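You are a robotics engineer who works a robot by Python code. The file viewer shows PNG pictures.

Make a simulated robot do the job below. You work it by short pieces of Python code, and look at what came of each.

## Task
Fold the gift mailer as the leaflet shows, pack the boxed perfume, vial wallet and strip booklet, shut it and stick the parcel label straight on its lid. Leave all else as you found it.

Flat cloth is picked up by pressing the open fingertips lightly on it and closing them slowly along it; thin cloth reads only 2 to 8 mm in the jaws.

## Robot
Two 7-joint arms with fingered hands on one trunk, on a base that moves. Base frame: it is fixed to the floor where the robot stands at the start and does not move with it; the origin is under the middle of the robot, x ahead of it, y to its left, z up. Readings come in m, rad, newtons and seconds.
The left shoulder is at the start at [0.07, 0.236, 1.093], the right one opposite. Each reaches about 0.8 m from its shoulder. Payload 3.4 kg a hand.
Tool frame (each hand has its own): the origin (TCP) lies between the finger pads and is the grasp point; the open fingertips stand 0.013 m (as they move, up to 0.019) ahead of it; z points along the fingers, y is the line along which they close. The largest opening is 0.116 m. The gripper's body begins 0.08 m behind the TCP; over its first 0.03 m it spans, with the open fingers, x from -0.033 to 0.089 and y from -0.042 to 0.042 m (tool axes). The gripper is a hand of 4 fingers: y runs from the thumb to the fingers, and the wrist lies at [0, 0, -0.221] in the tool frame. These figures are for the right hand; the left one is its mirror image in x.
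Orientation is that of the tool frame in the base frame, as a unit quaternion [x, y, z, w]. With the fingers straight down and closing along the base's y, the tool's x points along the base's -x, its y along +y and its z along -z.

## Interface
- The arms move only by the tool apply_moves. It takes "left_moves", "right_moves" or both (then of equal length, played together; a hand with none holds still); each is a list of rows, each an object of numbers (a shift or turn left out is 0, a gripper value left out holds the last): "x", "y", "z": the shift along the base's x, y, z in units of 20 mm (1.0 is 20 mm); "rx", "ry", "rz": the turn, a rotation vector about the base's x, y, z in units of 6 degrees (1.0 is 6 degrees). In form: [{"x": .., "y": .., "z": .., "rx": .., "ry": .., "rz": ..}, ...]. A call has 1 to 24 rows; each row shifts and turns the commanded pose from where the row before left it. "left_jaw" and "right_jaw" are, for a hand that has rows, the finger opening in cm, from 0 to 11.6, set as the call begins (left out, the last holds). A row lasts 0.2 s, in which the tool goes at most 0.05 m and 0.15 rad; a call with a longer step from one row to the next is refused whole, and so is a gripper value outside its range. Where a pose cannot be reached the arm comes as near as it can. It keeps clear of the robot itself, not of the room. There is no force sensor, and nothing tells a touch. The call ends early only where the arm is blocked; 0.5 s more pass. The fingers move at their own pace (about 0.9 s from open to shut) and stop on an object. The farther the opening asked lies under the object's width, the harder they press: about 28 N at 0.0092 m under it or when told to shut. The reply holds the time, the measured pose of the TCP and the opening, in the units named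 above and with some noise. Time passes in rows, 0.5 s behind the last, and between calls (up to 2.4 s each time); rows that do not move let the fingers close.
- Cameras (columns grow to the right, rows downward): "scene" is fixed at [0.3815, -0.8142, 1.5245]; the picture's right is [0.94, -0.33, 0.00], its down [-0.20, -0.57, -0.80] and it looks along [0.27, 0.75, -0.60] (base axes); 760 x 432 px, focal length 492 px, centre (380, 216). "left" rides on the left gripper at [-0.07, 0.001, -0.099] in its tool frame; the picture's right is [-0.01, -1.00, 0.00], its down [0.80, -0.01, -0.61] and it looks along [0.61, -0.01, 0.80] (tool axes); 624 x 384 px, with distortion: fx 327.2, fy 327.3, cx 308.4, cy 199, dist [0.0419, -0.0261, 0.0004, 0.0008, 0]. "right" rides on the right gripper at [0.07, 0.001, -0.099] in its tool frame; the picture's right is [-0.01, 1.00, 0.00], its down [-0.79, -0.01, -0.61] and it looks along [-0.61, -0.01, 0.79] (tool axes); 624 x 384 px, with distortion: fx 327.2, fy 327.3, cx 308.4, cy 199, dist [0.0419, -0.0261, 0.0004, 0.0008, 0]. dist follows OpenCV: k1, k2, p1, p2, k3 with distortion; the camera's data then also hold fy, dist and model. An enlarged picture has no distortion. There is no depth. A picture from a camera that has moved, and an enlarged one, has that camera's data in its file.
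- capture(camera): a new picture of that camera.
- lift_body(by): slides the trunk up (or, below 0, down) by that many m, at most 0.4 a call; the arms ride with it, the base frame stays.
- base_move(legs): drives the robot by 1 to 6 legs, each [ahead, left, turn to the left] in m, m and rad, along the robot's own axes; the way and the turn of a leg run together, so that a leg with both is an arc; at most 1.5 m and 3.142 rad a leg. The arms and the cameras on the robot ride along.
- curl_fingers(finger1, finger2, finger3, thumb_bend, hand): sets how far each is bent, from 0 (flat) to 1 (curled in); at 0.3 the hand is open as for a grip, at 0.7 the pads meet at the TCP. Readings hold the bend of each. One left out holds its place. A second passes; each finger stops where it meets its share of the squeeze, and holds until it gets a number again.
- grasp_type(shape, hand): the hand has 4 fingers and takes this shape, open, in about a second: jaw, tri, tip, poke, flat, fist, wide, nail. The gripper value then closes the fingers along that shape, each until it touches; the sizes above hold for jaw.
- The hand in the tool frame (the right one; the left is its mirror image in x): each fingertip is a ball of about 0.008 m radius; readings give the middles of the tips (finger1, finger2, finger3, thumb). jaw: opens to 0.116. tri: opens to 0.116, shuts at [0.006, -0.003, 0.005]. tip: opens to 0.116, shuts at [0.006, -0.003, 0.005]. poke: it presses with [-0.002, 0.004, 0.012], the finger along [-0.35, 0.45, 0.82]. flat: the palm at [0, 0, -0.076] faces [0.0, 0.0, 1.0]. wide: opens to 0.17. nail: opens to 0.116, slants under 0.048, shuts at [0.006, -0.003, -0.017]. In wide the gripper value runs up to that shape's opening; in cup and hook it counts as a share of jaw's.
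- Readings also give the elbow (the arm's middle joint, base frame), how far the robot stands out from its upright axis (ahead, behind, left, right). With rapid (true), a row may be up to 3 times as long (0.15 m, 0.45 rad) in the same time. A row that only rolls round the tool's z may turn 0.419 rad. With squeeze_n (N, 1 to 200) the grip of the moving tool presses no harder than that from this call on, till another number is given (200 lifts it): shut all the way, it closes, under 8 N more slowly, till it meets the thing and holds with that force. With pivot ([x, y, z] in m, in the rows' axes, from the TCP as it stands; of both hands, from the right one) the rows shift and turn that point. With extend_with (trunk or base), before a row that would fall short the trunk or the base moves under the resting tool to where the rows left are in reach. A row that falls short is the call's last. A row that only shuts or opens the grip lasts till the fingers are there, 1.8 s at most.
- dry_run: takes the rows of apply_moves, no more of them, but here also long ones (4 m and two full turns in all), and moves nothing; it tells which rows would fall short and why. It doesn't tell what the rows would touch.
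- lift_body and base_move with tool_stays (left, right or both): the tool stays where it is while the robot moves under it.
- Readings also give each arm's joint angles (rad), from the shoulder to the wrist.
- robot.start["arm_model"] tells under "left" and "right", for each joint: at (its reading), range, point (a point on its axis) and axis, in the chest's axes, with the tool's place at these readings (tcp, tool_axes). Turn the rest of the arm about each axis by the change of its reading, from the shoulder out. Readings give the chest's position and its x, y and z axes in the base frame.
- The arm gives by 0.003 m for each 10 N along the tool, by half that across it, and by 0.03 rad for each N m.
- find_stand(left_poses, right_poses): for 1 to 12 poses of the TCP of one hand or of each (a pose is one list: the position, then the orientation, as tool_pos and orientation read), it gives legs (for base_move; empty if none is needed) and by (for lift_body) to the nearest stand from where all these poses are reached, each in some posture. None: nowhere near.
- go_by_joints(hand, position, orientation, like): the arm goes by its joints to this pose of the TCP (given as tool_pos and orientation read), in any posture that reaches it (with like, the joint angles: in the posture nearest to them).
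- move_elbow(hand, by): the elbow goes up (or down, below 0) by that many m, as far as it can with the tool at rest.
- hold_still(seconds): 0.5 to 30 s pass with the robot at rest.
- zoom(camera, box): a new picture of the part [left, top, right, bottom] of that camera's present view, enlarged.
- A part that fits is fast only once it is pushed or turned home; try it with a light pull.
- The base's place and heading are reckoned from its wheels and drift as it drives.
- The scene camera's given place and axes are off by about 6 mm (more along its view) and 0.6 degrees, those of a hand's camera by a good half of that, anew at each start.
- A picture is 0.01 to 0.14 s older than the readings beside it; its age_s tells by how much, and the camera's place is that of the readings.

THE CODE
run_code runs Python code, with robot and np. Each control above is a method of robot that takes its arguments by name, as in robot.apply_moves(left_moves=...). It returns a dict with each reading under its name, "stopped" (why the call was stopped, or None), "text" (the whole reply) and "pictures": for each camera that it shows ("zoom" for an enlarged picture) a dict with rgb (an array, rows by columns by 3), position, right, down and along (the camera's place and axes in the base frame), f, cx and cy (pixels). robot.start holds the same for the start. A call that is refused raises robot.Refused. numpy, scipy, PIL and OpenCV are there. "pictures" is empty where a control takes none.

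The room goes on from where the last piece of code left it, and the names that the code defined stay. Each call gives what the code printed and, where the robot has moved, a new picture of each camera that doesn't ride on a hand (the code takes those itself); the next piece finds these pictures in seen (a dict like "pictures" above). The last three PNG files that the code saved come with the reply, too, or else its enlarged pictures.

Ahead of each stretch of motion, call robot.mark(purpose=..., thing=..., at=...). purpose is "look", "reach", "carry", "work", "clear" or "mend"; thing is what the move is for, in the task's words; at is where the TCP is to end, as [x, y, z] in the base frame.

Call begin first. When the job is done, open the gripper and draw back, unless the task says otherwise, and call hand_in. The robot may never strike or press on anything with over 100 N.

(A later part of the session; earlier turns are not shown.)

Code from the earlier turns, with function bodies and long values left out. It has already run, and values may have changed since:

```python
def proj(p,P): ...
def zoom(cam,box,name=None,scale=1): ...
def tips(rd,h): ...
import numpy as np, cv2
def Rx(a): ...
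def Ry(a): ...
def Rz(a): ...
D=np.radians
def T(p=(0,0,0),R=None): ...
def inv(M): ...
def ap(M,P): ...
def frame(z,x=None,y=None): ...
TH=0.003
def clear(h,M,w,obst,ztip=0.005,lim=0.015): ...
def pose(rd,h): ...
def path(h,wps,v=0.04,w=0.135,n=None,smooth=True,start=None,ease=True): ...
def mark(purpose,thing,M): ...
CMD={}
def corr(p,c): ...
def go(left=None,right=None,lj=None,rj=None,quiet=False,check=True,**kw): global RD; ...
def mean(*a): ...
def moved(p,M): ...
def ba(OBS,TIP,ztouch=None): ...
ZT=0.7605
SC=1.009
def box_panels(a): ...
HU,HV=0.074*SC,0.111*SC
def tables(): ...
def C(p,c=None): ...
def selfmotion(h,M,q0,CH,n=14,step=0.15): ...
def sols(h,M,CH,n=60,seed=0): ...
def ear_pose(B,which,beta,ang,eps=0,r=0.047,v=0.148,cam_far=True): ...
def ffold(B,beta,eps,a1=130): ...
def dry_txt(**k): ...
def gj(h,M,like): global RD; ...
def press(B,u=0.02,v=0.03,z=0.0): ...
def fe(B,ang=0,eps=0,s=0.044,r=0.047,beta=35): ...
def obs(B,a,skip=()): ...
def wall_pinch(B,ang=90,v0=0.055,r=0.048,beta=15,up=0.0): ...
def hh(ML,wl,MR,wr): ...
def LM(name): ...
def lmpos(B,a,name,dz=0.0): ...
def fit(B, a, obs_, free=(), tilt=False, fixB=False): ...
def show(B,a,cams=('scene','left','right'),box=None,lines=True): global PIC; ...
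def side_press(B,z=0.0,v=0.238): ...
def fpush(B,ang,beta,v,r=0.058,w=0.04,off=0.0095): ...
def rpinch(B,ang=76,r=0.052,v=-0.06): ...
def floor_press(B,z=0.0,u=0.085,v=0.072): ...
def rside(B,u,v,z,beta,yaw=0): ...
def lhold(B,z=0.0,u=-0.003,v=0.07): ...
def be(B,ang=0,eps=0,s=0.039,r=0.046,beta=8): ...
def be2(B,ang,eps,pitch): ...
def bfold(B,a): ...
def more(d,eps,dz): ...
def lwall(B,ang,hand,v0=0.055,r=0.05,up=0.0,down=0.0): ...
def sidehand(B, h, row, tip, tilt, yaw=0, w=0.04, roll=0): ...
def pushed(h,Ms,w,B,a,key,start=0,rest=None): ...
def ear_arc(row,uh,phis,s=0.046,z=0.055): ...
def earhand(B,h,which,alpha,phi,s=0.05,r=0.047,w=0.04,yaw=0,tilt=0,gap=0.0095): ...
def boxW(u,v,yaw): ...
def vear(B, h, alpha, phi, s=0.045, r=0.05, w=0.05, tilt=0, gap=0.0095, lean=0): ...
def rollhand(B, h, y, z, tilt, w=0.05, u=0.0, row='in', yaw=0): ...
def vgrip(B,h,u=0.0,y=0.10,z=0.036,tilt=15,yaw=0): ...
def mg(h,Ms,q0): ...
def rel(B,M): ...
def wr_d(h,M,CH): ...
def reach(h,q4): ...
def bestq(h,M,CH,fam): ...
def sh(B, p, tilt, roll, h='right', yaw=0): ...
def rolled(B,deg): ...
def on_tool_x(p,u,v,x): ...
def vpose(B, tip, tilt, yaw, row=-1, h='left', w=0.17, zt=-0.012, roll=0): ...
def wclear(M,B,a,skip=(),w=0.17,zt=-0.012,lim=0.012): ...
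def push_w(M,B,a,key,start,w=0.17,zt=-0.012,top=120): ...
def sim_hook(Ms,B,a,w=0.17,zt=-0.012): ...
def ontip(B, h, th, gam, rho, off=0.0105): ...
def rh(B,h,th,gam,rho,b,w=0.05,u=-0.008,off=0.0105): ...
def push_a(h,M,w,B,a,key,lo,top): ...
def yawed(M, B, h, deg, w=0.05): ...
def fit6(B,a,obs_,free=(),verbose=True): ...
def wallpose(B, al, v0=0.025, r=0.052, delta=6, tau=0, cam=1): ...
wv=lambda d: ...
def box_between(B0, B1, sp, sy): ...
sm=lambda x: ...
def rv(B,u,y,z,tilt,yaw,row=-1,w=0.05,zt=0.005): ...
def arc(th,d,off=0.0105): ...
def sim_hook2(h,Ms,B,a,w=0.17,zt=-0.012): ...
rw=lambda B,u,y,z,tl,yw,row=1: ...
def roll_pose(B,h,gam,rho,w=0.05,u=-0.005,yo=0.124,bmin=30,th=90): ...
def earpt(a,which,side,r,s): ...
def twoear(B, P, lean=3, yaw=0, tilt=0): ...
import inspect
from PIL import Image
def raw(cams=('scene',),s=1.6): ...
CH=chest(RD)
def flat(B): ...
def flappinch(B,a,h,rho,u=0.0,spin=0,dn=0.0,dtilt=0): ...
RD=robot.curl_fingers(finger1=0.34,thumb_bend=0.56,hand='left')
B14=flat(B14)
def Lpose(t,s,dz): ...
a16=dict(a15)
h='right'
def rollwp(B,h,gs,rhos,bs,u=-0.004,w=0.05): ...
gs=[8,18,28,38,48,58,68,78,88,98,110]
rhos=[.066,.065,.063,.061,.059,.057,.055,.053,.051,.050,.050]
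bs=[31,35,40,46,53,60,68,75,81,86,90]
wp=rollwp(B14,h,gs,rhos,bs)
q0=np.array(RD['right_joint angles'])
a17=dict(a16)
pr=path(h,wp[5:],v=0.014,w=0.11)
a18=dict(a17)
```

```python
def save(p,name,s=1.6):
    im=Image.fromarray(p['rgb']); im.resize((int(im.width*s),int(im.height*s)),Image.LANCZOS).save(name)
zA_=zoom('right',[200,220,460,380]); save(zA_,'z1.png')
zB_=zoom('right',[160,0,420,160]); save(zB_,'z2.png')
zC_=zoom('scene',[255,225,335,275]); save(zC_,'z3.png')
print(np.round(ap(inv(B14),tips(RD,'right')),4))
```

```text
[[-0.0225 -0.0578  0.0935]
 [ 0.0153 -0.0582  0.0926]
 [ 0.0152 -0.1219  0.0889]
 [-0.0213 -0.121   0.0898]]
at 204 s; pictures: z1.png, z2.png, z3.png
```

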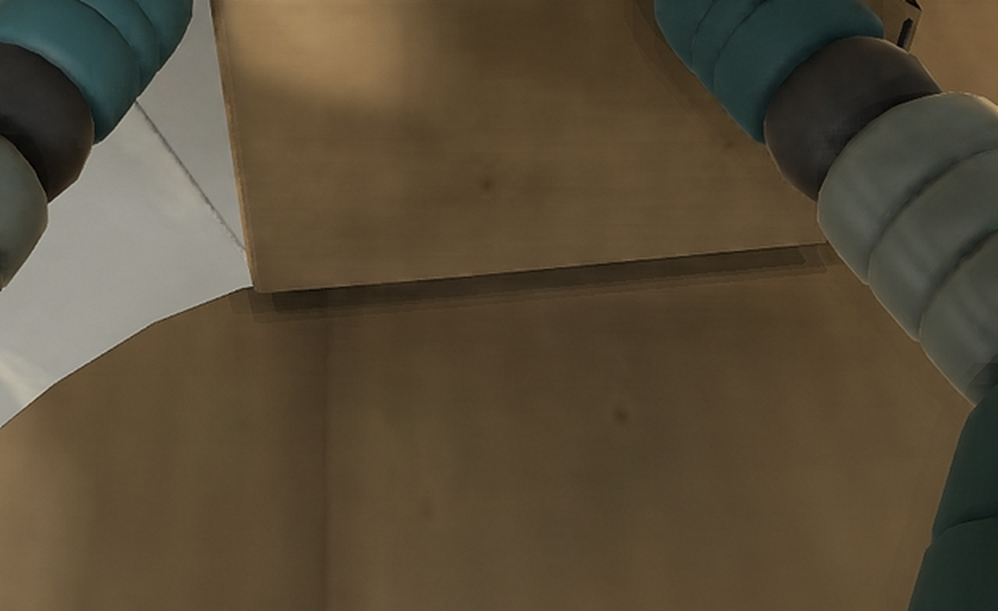

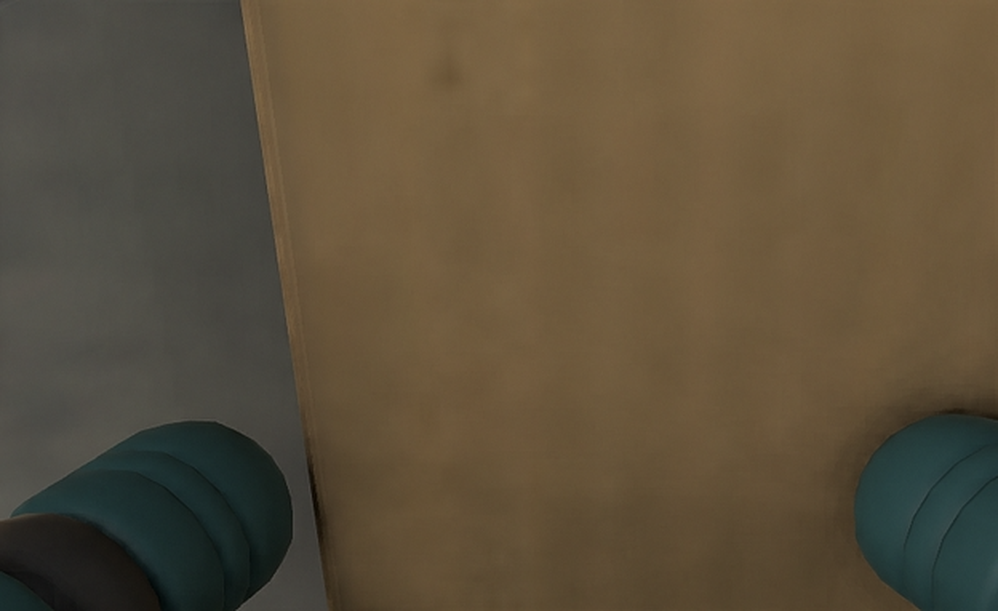

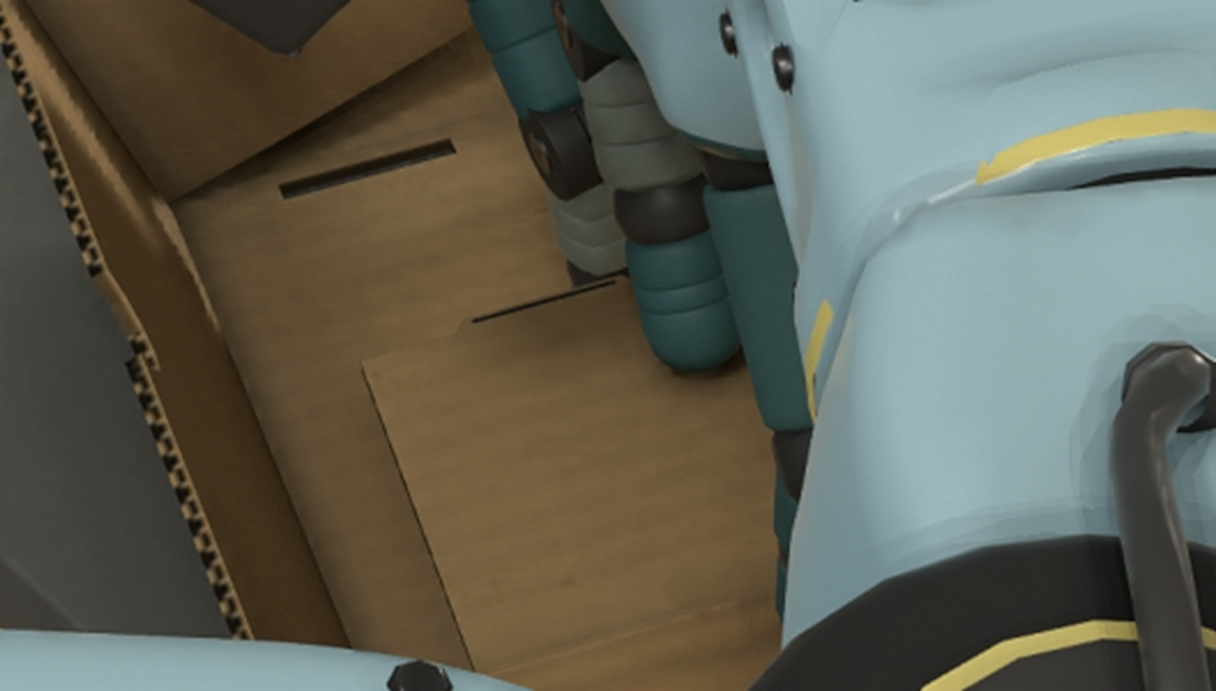

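```python
tp=ap(inv(B14),tips(RD,'left')); Pn=(tp[1]+tp[2])/2; print(np.round(Pn,4))
rB=Pn[2]-0.0015; sB=np.hypot(HU-Pn[0],HV-Pn[1]); print(rB,sB)
Mm=pose(RD,'left'); ploc=ap(inv(Mm),ap(B14,Pn)); print(np.round(ploc,4))
def Lhand(Pr,lean,yaw,tilt):
    R=Rz(D(yaw))@Ry(D(-lean))@Rx(D(-tilt))@frame((0,0,-1),x=(1,0,0)); return B14@T(np.array(Pr)-R@ploc,R)
print(np.round(inv(B14)@CMD['left'],3)); print(np.round(inv(B14)@Lhand(Pn,4,8,7),3)); print(np.round(inv(B14)@Lhand(Pn,4,8,-7),3))
Ptop=earpt({'back':84,'beL':93},'back','L',rB,sB); print(np.round(Ptop,4))
Mtop=Lhand(Ptop,-9,1,0)
fl=np.array([-0.019,0,0.0008]); Pf=ap(inv(B14)@Mtop,fl); print('front pair',np.round(Pf,4))
al=D(71); d=Pf-[-HU,0,0.0015]; print('front ear r,s',round(d@[-np.cos(al),0,np.sin(al)],4),round(d@[np.sin(al),0,np.cos(al)],4))
aa={**a18,'front':71,'back':84,'beL':93,'inR':78,'outL':15}
print(clear('left',Mtop,0.1,obs(B14,aa)))
print(mg('left',[Mtop],np.array(RD['left_joint angles']))[0])
```

```text
[0.0165 0.1048 0.022 ]
0.02045586598599619 0.05856108507297487
[ 0.0195 -0.0001  0.0002]
[[ 0.984  0.171  0.048 -0.004]
 [ 0.164 -0.978  0.132  0.101]
 [ 0.07  -0.122 -0.99   0.017]
 [ 0.     0.     0.     1.   ]]
[[ 0.988  0.13   0.086 -0.003]
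 [ 0.139 -0.984 -0.111  0.102]
 [ 0.07   0.122 -0.99   0.021]
 [ 0.     0.     0.     1.   ]]
[[ 0.988  0.147  0.052 -0.003]
 [ 0.139 -0.982  0.13   0.102]
 [ 0.07  -0.122 -0.99   0.021]
 [ 0.     0.     0.     1.   ]]
[0.0186 0.1089 0.028 ]
front pair [-0.0195  0.1082  0.0334]
front ear r,s 0.0122 0.0626
[('floor', 'f+1+1_2', 12), ('outL', 'f+1-1_2', -2), ('spL', 'f+1-1_2', 15)]
['j6:0.50']
at 204 s; pictures: none, as the robot has not moved
```

```python
M78=rollwp(B14,'right',[78],[0.053],[84])[0]
pl=[CMD['left']]+path('left',[Mtop],n=5)
pr=path('right',[M78],n=4); pr+=[M78]*(len(pl)-len(pr))
mark('mend','gift mailer: free the front ear and pinch it again',Mtop)
go(left=pl,right=pr)
a19=aa
show(B14,a19,('scene','left','right'),box=[225,160,385,320])
print(RD['left_bend'],RD['left_fingertips'],RD['right_fingertips'])
print(np.round(ap(inv(B14),tips(RD,'left')),4))
```

```text
left pos [0.489  0.1298 0.7918] err mm [ 0.8 -0.9  0. ] deg [ 0.   0.2 -0.2] w 0.1197 q [ 1.46  0.68 -1.68  1.71  1.58 -1.5  -0.65]
right pos [ 0.5047 -0.0681  0.8729] err mm [1.1 1.7 1.4] deg [ 0.2 -0.1 -0.2] w 0.0498 q [ 1.3   0.48 -1.28  1.88  1.38 -1.79 -0.1 ]
t 206.0 stopped None chest z 1.094
[0.35, 0.71, 0.71, 0.34] [[-0.0186, 0.059, 0.0029], [0.0193, 0.0084, 0.0004], [0.0197, -0.0085, 0.0001], [-0.0188, -0.0745, -0.0025]] [[0.0194, 0.0333, 0.0038], [-0.0198, 0.0332, 0.0049], [-0.0187, -0.0341, 0.0052], [0.0178, -0.0333, 0.004]]
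[[-0.0178  0.0483  0.0314]
 [ 0.0193  0.0995  0.0278]
 [ 0.0195  0.1164  0.0281]
 [-0.0191  0.1818  0.0368]]
at 206 s; pictures: scene, v_scene.png, v_left.png, v_right.png
```

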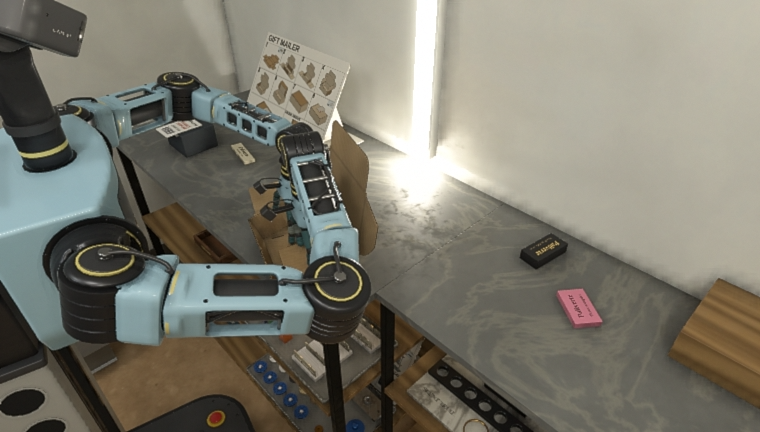

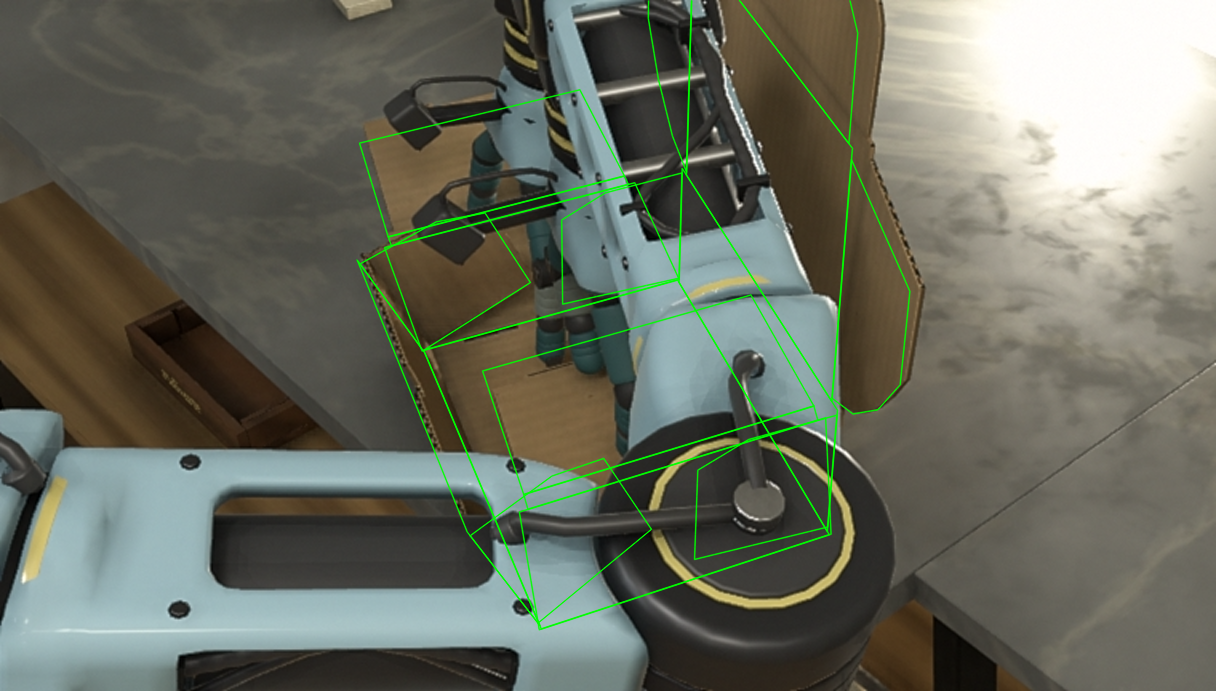

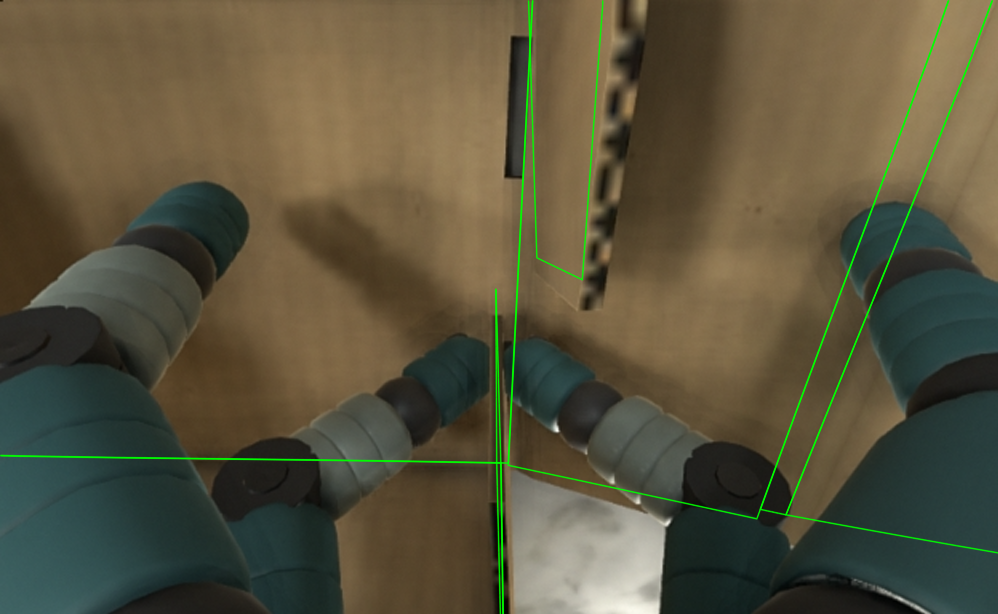

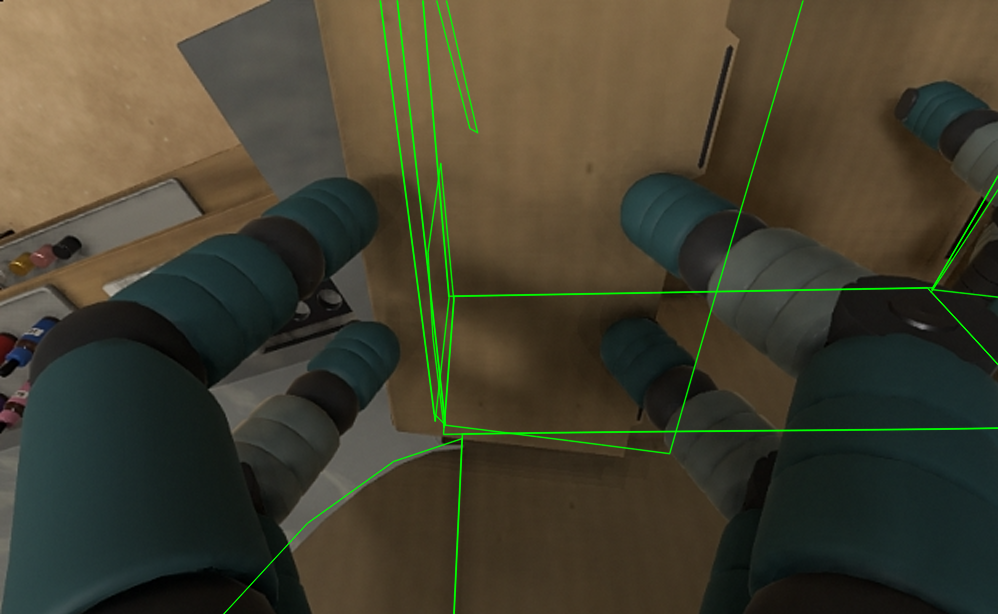

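```python
S,L,R_=PIC['scene'],PIC['left'],PIC['right']
raw(('scene','right'))
z_=zoom('right',[200,200,460,360]); save(z_,'z1.png')
ob=[(R_,1.6,'outBR',(394,430)),(R_,1.6,'inBR',(624,456)),(L,1.6,'feAL',(590,309)),(L,1.6,'feLowL',(534,268)),(L,1.6,'floorBL',(510,466)),(S,1.6,'frontTopL',(362,258))]
_,a20=fit(B14,a19,ob,free=('outR','inR','front','feL'),fixB=True)
print(np.round(ap(inv(B14),tips(RD,'right')),4))
M=box_panels(a20)['inR'][0]; print(np.round(ap(inv(B14@M),tips(RD,'right'))+[0,0.198*SC,0],4))
```

```text
box W [-0.1393  0.019   0.7605] yaw -16.0 tilt [-0. -0.] {'front': 72.9, 'back': 84.0, 'lid': 0.0, 'beR': 90.0, 'inR': 86.6, 'feR': 102.6, 'feL': 84.8, 'beL': 93.0, 'outL': 15.0, 'inL': 0.0, 'outR': 79.3}
resid mm {'outBR': 4.5, 'inBR': 0.9, 'feAL': 2.2, 'feLowL': 2.4, 'floorBL': 2.3, 'frontTopL': 1.0}
[[-0.022  -0.0575  0.1087]
 [ 0.0172 -0.0578  0.1077]
 [ 0.0159 -0.1251  0.1071]
 [-0.0206 -0.1241  0.1082]]
[[-0.022  -0.0716 -0.0071]
 [ 0.0172 -0.0712 -0.0062]
 [ 0.0159 -0.0058 -0.0221]
 [-0.0206 -0.0069 -0.0229]]
at 206 s; pictures: raw_scene.png, raw_right.png, z1.png
```

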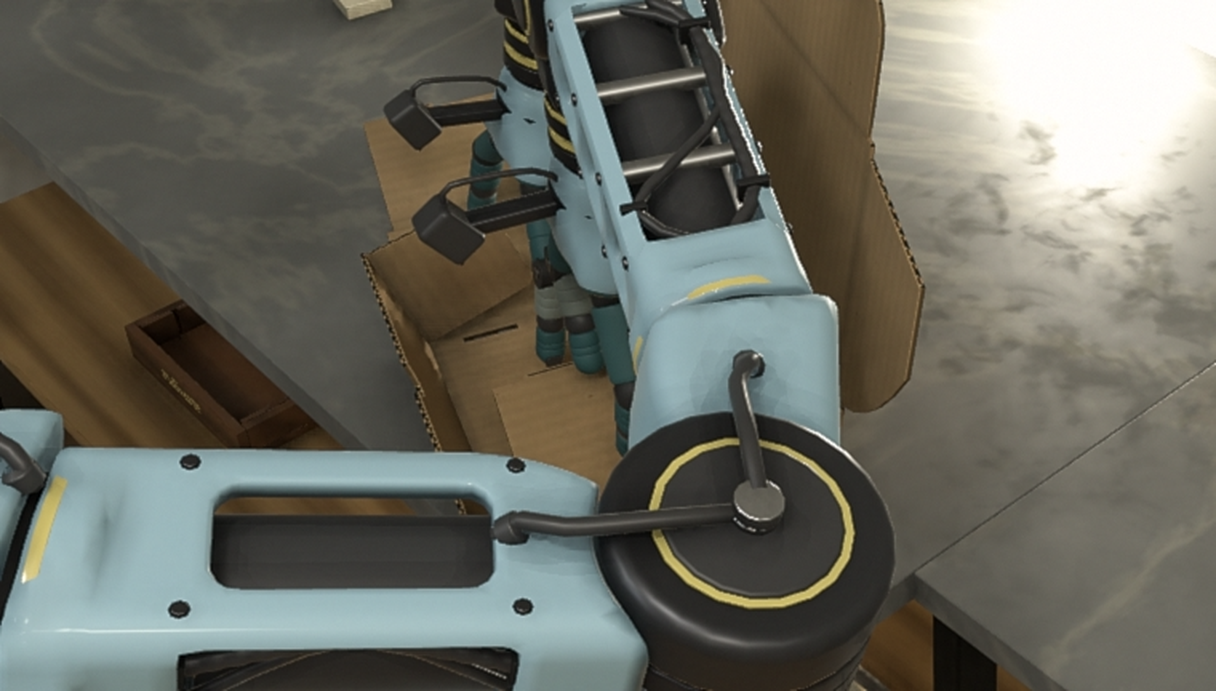

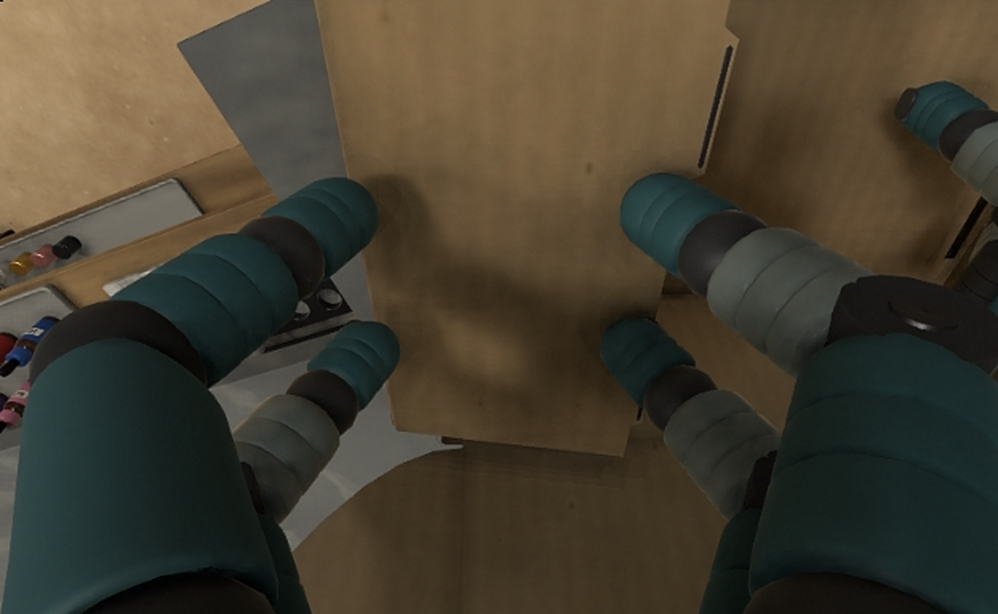

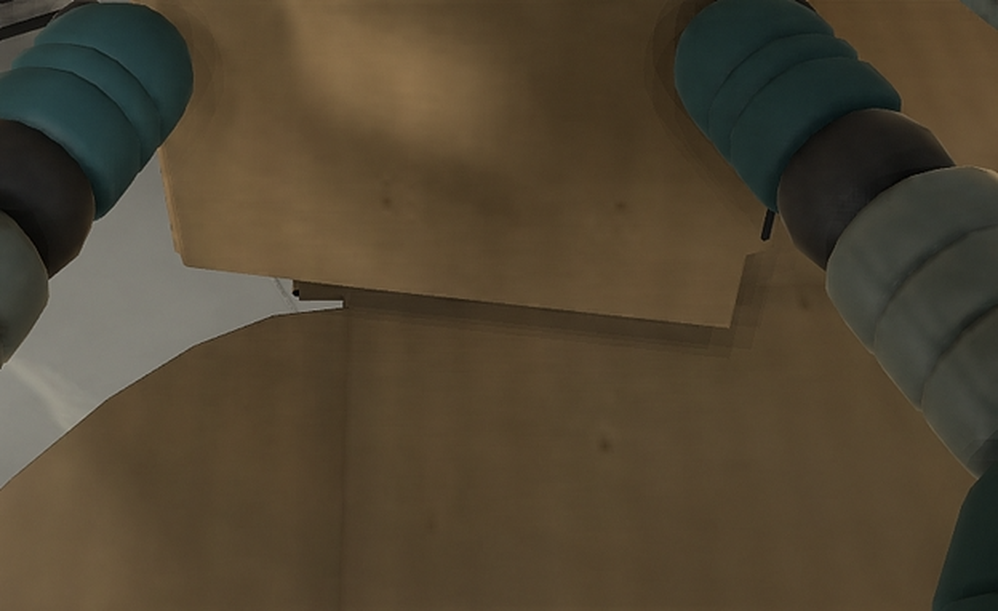

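```python
mark('work','gift mailer: pinch the left front ear',CMD['left'])
RD=robot.curl_fingers(finger1=0.85,thumb_bend=0.85,hand='left')
print(RD['left_bend'],RD['left_fingertips'],RD['stopped'])
a20['feL']=95
show(B14,a20,('scene','left','right'),box=[225,160,385,320])
print(np.round(ap(inv(B14),tips(RD,'left')),4))
```

```text
[0.65, 0.71, 0.71, 0.81] [[-0.0193, 0.0173, 0.0022], [0.0193, 0.0084, 0.0004], [0.0197, -0.0085, 0.0001], [-0.0176, 0.0041, -0.0022]] None
[[-0.0191  0.0903  0.0318]
 [ 0.0191  0.0998  0.0274]
 [ 0.0193  0.1167  0.0276]
 [-0.017   0.1036  0.0359]]
at 208 s; pictures: scene, v_scene.png, v_left.png, v_right.png
```

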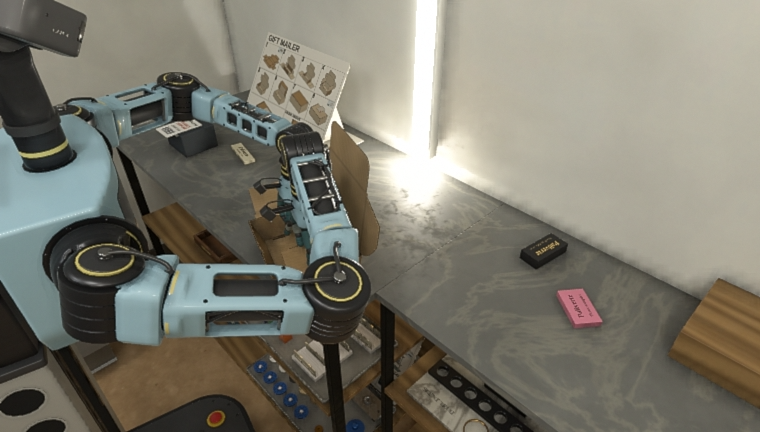

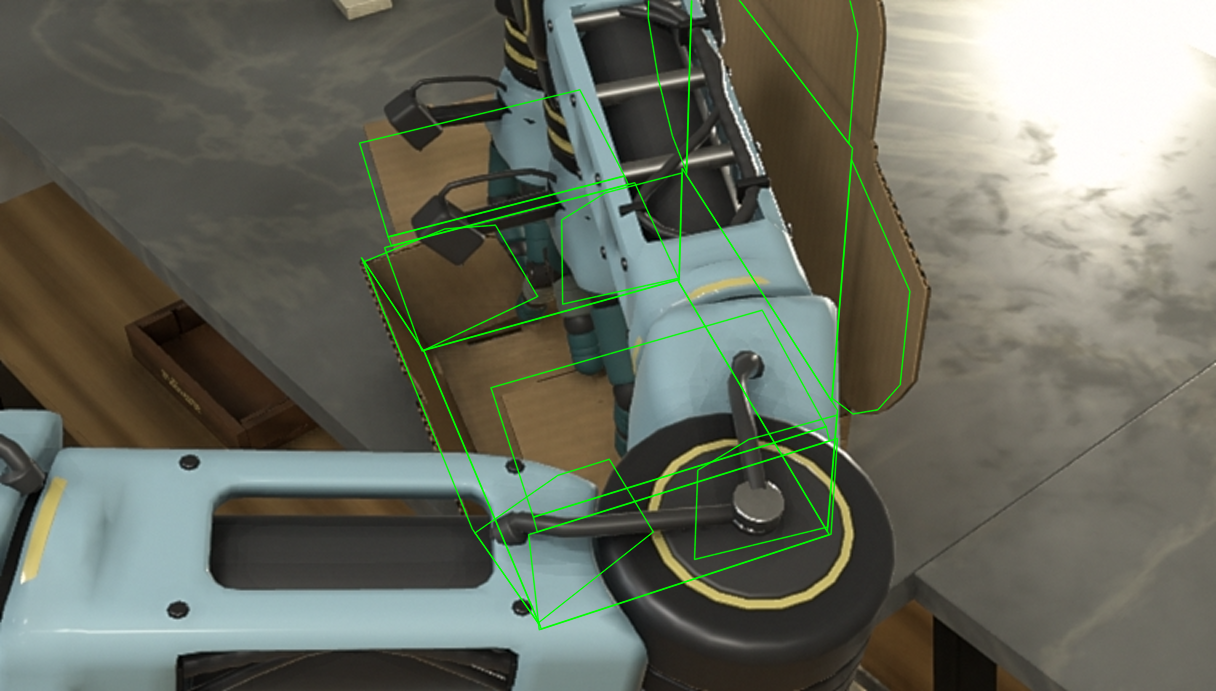

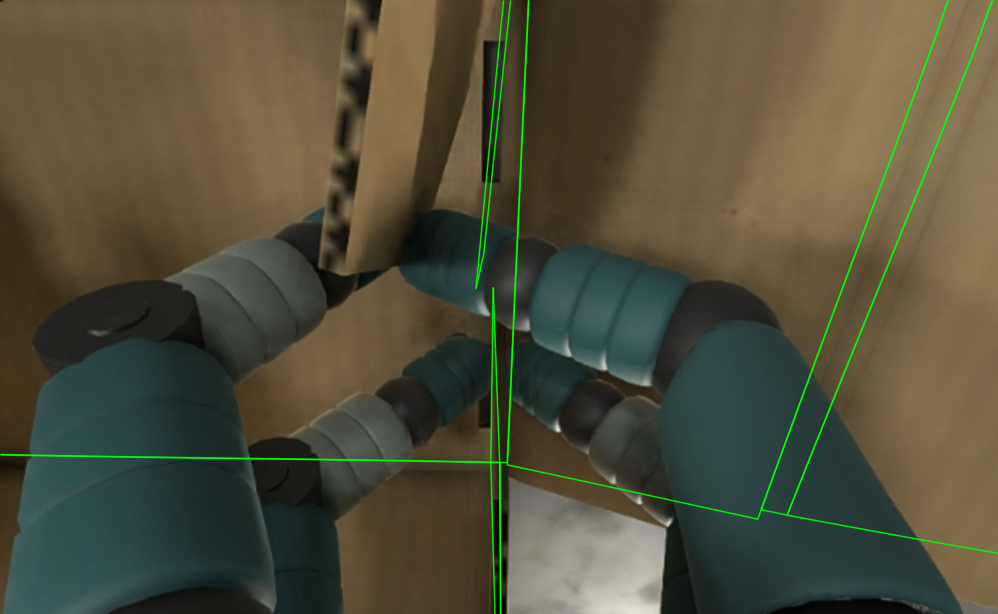

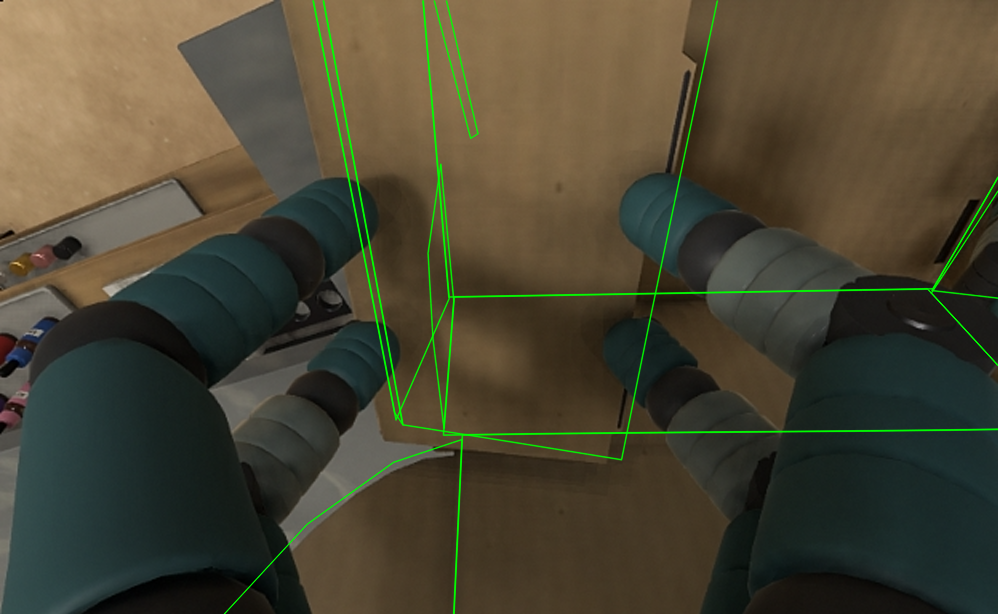

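```python
S,L,R_=PIC['scene'],PIC['left'],PIC['right']
for n in ['wingAR','wingBR','lidBaseR','lidTopR','slotFL','floorBL','floorFL']:
    P=lmpos(B14,a20,n); print(n,np.round(ap(inv(B14),P),4),[np.round(proj(p,P)[0]*1.6).tolist() for p in (S,L,R_)])
raw(('scene','left'))
```

```text
wingAR [ 0.0948 -0.1735  0.1932] [[909.0, 291.0], [36833541.0, -19524617.0], [129.0, 880.0]]
wingBR [ 0.0894 -0.1735  0.142 ] [[900.0, 384.0], [45653.0, -19039.0], [213.0, 625.0]]
lidBaseR [ 0.0829 -0.1049  0.0798] [[831.0, 401.0], [-193.0, 601.0], [462.0, 434.0]]
lidTopR [ 0.0981 -0.1049  0.2243] [[852.0, 148.0], [-265262428.0, 208475875.0], [434.0, 1096.0]]
slotFL [-0.0394  0.109   0.0015] [[488.0, 338.0], [500.0, 97.0], [1070.0, 17.0]]
floorBL [0.0747 0.113  0.0015] [[678.0, 281.0], [502.0, 462.0], [929.0, 288.0]]
floorFL [-0.0747  0.113   0.0015] [[424.0, 351.0], [525.0, -93.0], [1130.0, -97.0]]
at 208 s; pictures: raw_scene.png, raw_left.png
```

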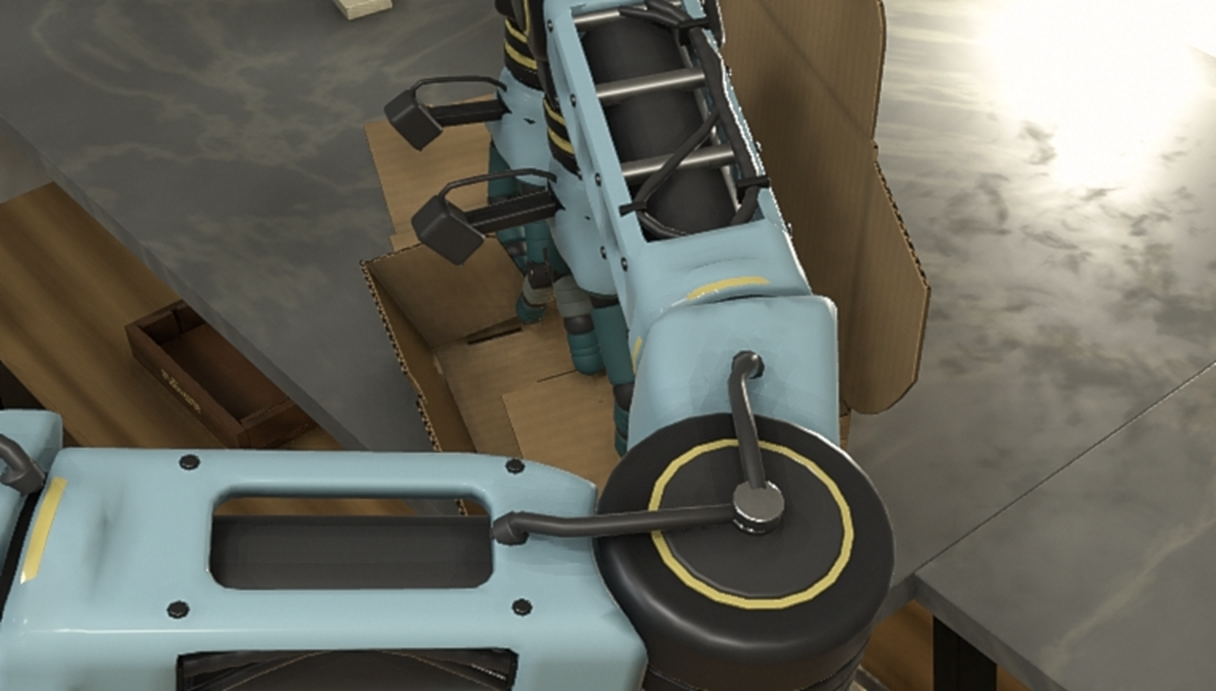

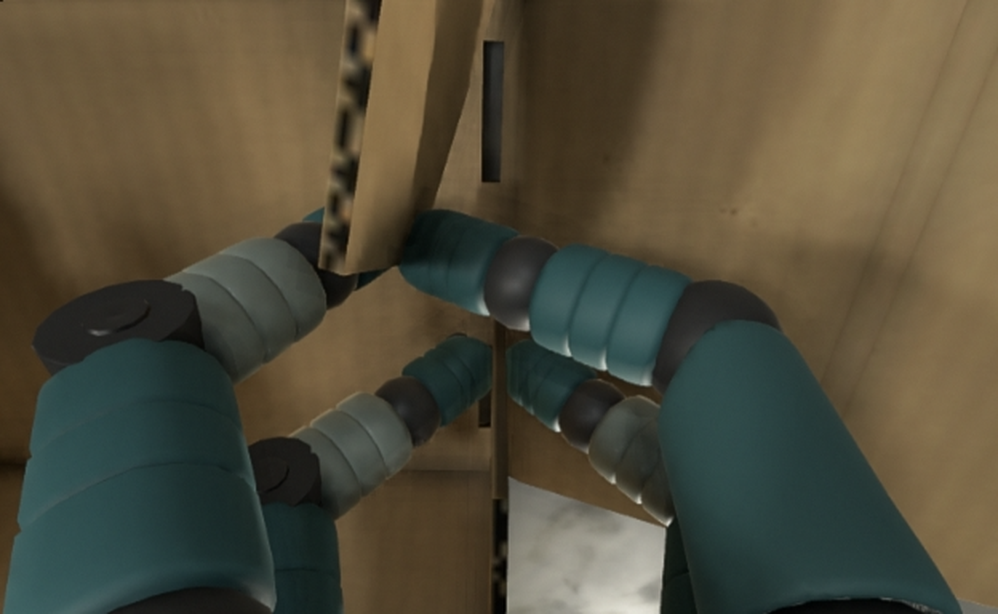

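```python
ob=[(S,1.6,'frontTopL',(361,263)),(S,1.6,'slotFL',(495,333)),(S,1.6,'wingAR',(930,288)),(S,1.6,'lidTopR',(874,143)),(S,1.6,'inFL',(364,124)),
    (L,1.6,'slotFL',(493,110)),(L,1.6,'feAL',(335,272)),(L,1.6,'floorBL',(496,472)),(R_,1.6,'lidBaseR',(453,454)),(R_,1.6,'outBR',(384,440)),(R_,1.6,'inBR',(606,463))]
B21,a21=fit(B14,a20,ob,free=('outR','inR','front','back','feL','outL')); B21=flat(B21)
tp=ap(inv(B21),tips(RD,'left')); Pr=(tp[1]+tp[2])/2; Pf=(tp[0]+tp[3])/2; print(np.round(Pr,4),np.round(Pf,4))
def earcoord(P,al,which):
    k=1 if which=='back' else -1; al=D(al)
    er=np.array([k*np.cos(al),0,np.sin(al)]); n=np.array([-k*np.sin(al),0,np.cos(al)]); d=P-[k*HU,HV,TH/2]
    return d@er,np.hypot(d@n,d[1]),np.degrees(np.arctan2(d@n,d[1]))
rb,sb,phb=earcoord(Pr,a21['back'],'back'); rf,sf,phf=earcoord(Pf,a21['front'],'front'); print(rb,sb,phb,rf,sf,phf)
d0=np.linalg.norm(Pr-Pf); print(d0)
```

```text
box W [-0.1342  0.015   0.7605] yaw -15.4 tilt [-0. -0.] {'front': 68.2, 'back': 83.0, 'lid': 0.0, 'beR': 90.0, 'inR': 90.7, 'feR': 102.6, 'feL': 104.5, 'beL': 93.0, 'outL': 21.4, 'inL': 0.0, 'outR': 76.8}
resid mm {'frontTopL': 0.9, 'slotFL': 2.7, 'wingAR': 1.0, 'lidTopR': 0.7, 'inFL': 1.0, 'feAL': 0.7, 'floorBL': 1.0, 'lidBaseR': 3.6, 'outBR': 3.5, 'inBR': 0.9}
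[0.0145 0.1105 0.0275] [-0.0229  0.0996  0.0339]
0.01854950526571586 0.06289487722690806 91.37926109830732 0.01082826590689567 0.06135903958962605 101.64289083427941
0.03944397926173265
at 208 s; pictures: none, as the robot has not moved
```

```python
from scipy.optimize import brentq
Mm=pose(RD,'left'); Mb0=inv(B21)@Mm; prl=ap(inv(Mb0),Pr); pfl=ap(inv(Mb0),Pf)
def frm(a,b,zdir):
    x=(a-b)/np.linalg.norm(a-b); y=np.cross(zdir,x); y/=np.linalg.norm(y); return T((a+b)/2,np.c_[x,y,np.cross(x,y)])
F0=frm(Pr,Pf,np.array([0,0,1.]))
def Ldesc(t,fr=88,bk=89.5,sym=1.0):
    f=a21['front']+(fr-a21['front'])*t; b=a21['back']+(bk-a21['back'])*t
    dphi=(phf-phb)*(1-sym*t)
    def pts(p): return earpt({'back':b,'beL':p},'back','L',rb,sb),earpt({'front':f,'feL':p+dphi},'front','L',rf,sf)
    g=lambda p: np.linalg.norm(np.subtract(*pts(p)))-d0
    p=phb if t==0 else brentq(g,phb-3,135)
    A,Bp=pts(p); return B21@frm(A,Bp,np.array([0,0,1.]))@inv(F0)@Mb0,p,p+dphi
for t in (0,0.25,0.5,0.75,1):
    M,p,q=Ldesc(t,sym=0.5); Mb=inv(B21)@M; print(t,round(p,1),round(q,1),np.round(Mb[:3,3],4),np.round(Mb[:3,2],3),round(np.degrees(np.arctan2(Mb[1,0],Mb[0,0])),1),np.round(ap(M,ap(inv(Mm),tips(RD,'left')))[:,2]-ZT,4))
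h='right'
un=[(72,86,0.069,84),(62,76,0.064,70),(50,66,0.058,52),(38,56,0.052,35),(35,54,0.048,28)]
wpu=[rh(B21,h,th,g,rho,b,u=-0.006) for th,g,rho,b in un]
print(np.round(ap(inv(B21),CMD[h][:3,3]),3))
for (th,g,rho,b),M in zip(un,wpu):
    print(th,np.round(ap(inv(B21),M[:3,3]),3),clear(h,M,0.05,{**obs(B21,{**a21,'outR':max(th,44),'inR':max(g,56)}),**tables()}),round(wr_d(h,M,CH),3))
```

```text
0 91.4 101.6 [-0.0047  0.1104  0.0309] [-0.16  -0.002 -0.987] 0.2 [0.0318 0.0274 0.0276 0.0359]
0.25 102.4 111.4 [-0.0042  0.0994  0.0273] [-0.071  0.028 -0.997] -2.8 [0.0261 0.0254 0.026  0.0307]
0.5 107.7 115.4 [-0.0033  0.0946  0.0241] [ 0.008  0.045 -0.999] -5.3 [0.021  0.0234 0.0244 0.026 ]
0.75 111.3 117.8 [-0.0025  0.0916  0.0209] [ 0.085  0.056 -0.995] -7.5 [0.0161 0.0215 0.0229 0.0215]
1 113.8 119.0 [-0.0018  0.0898  0.0179] [ 0.161  0.061 -0.985] -9.7 [0.0113 0.0196 0.0215 0.0171]
[-0.011 -0.09   0.111]
72 [-0.006 -0.109  0.119] [('inR', 'f+1+1_2', 1)] 0.372
62 [-0.006 -0.142  0.122] [('inR', 'f+1+1_2', 1)] 0.339
50 [-0.006 -0.179  0.109] [('inR', 'f+1+1_2', 1)] 0.331
38 [-0.006 -0.209  0.085] [('inR', 'f+1+1_2', 11)] 0.358
35 [-0.006 -0.213  0.074] [] 0.376
at 208 s; pictures: none, as the robot has not moved
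```

```python
pl=[Ldesc(t,sym=0.12)[0] for t in (0.03,0.12,0.27,0.45,0.64,0.82,0.95,1.0)]
M=pl[-1]; Mb=inv(B21)@M; print(np.round(Mb[:3,3],4),round(np.degrees(np.arctan2(Mb[1,0],Mb[0,0])),1),np.round(ap(M,ap(inv(Mm),tips(RD,'left')))[:,2]-ZT,4))
pr=path(h,wpu,v=0.025,w=0.13); print(len(pr))
pl+=[pl[-1]]*(len(pr)-len(pl))
mark('mend','gift mailer: stand both walls and take the side flap anew',pr[-1])
go(left=pl,right=pr)
a22=dict(a21); a22.update(front=88,back=89.5,feL=120,beL=112,outR=44,inR=58)
show(B21,a22,('scene','left','right'),box=[225,160,385,320])
print(RD['left_bend'],RD['left_fingertips'])
```

```text
[-0.0032  0.0907  0.0179] -3.9 [0.0113 0.0197 0.0215 0.017 ]
10
left pos [0.4935 0.1095 0.7799] err mm [ 1.1 -1.2  1.5] deg [-0.1 -0.1 -0.2] w 0.0018 q [ 1.49  0.69 -1.78  1.96  1.23 -1.37 -0.41]
right pos [ 0.5233 -0.1907  0.8346] err mm [1.8 1.1 0.5] deg [-0.   0.1 -0.1] w 0.0498 q [ 0.52  1.36 -0.91  1.94  2.41 -0.86 -1.52]
t 211.3 stopped None chest z 1.0926
[0.63, 0.71, 0.71, 0.75] [[-0.0192, 0.0182, 0.0021], [0.0193, 0.0075, 0.001], [0.0189, -0.0086, 0.0007], [-0.0214, 0.0032, 0.0004]]
at 211 s; pictures: scene, v_scene.png, v_left.png, v_right.png
```

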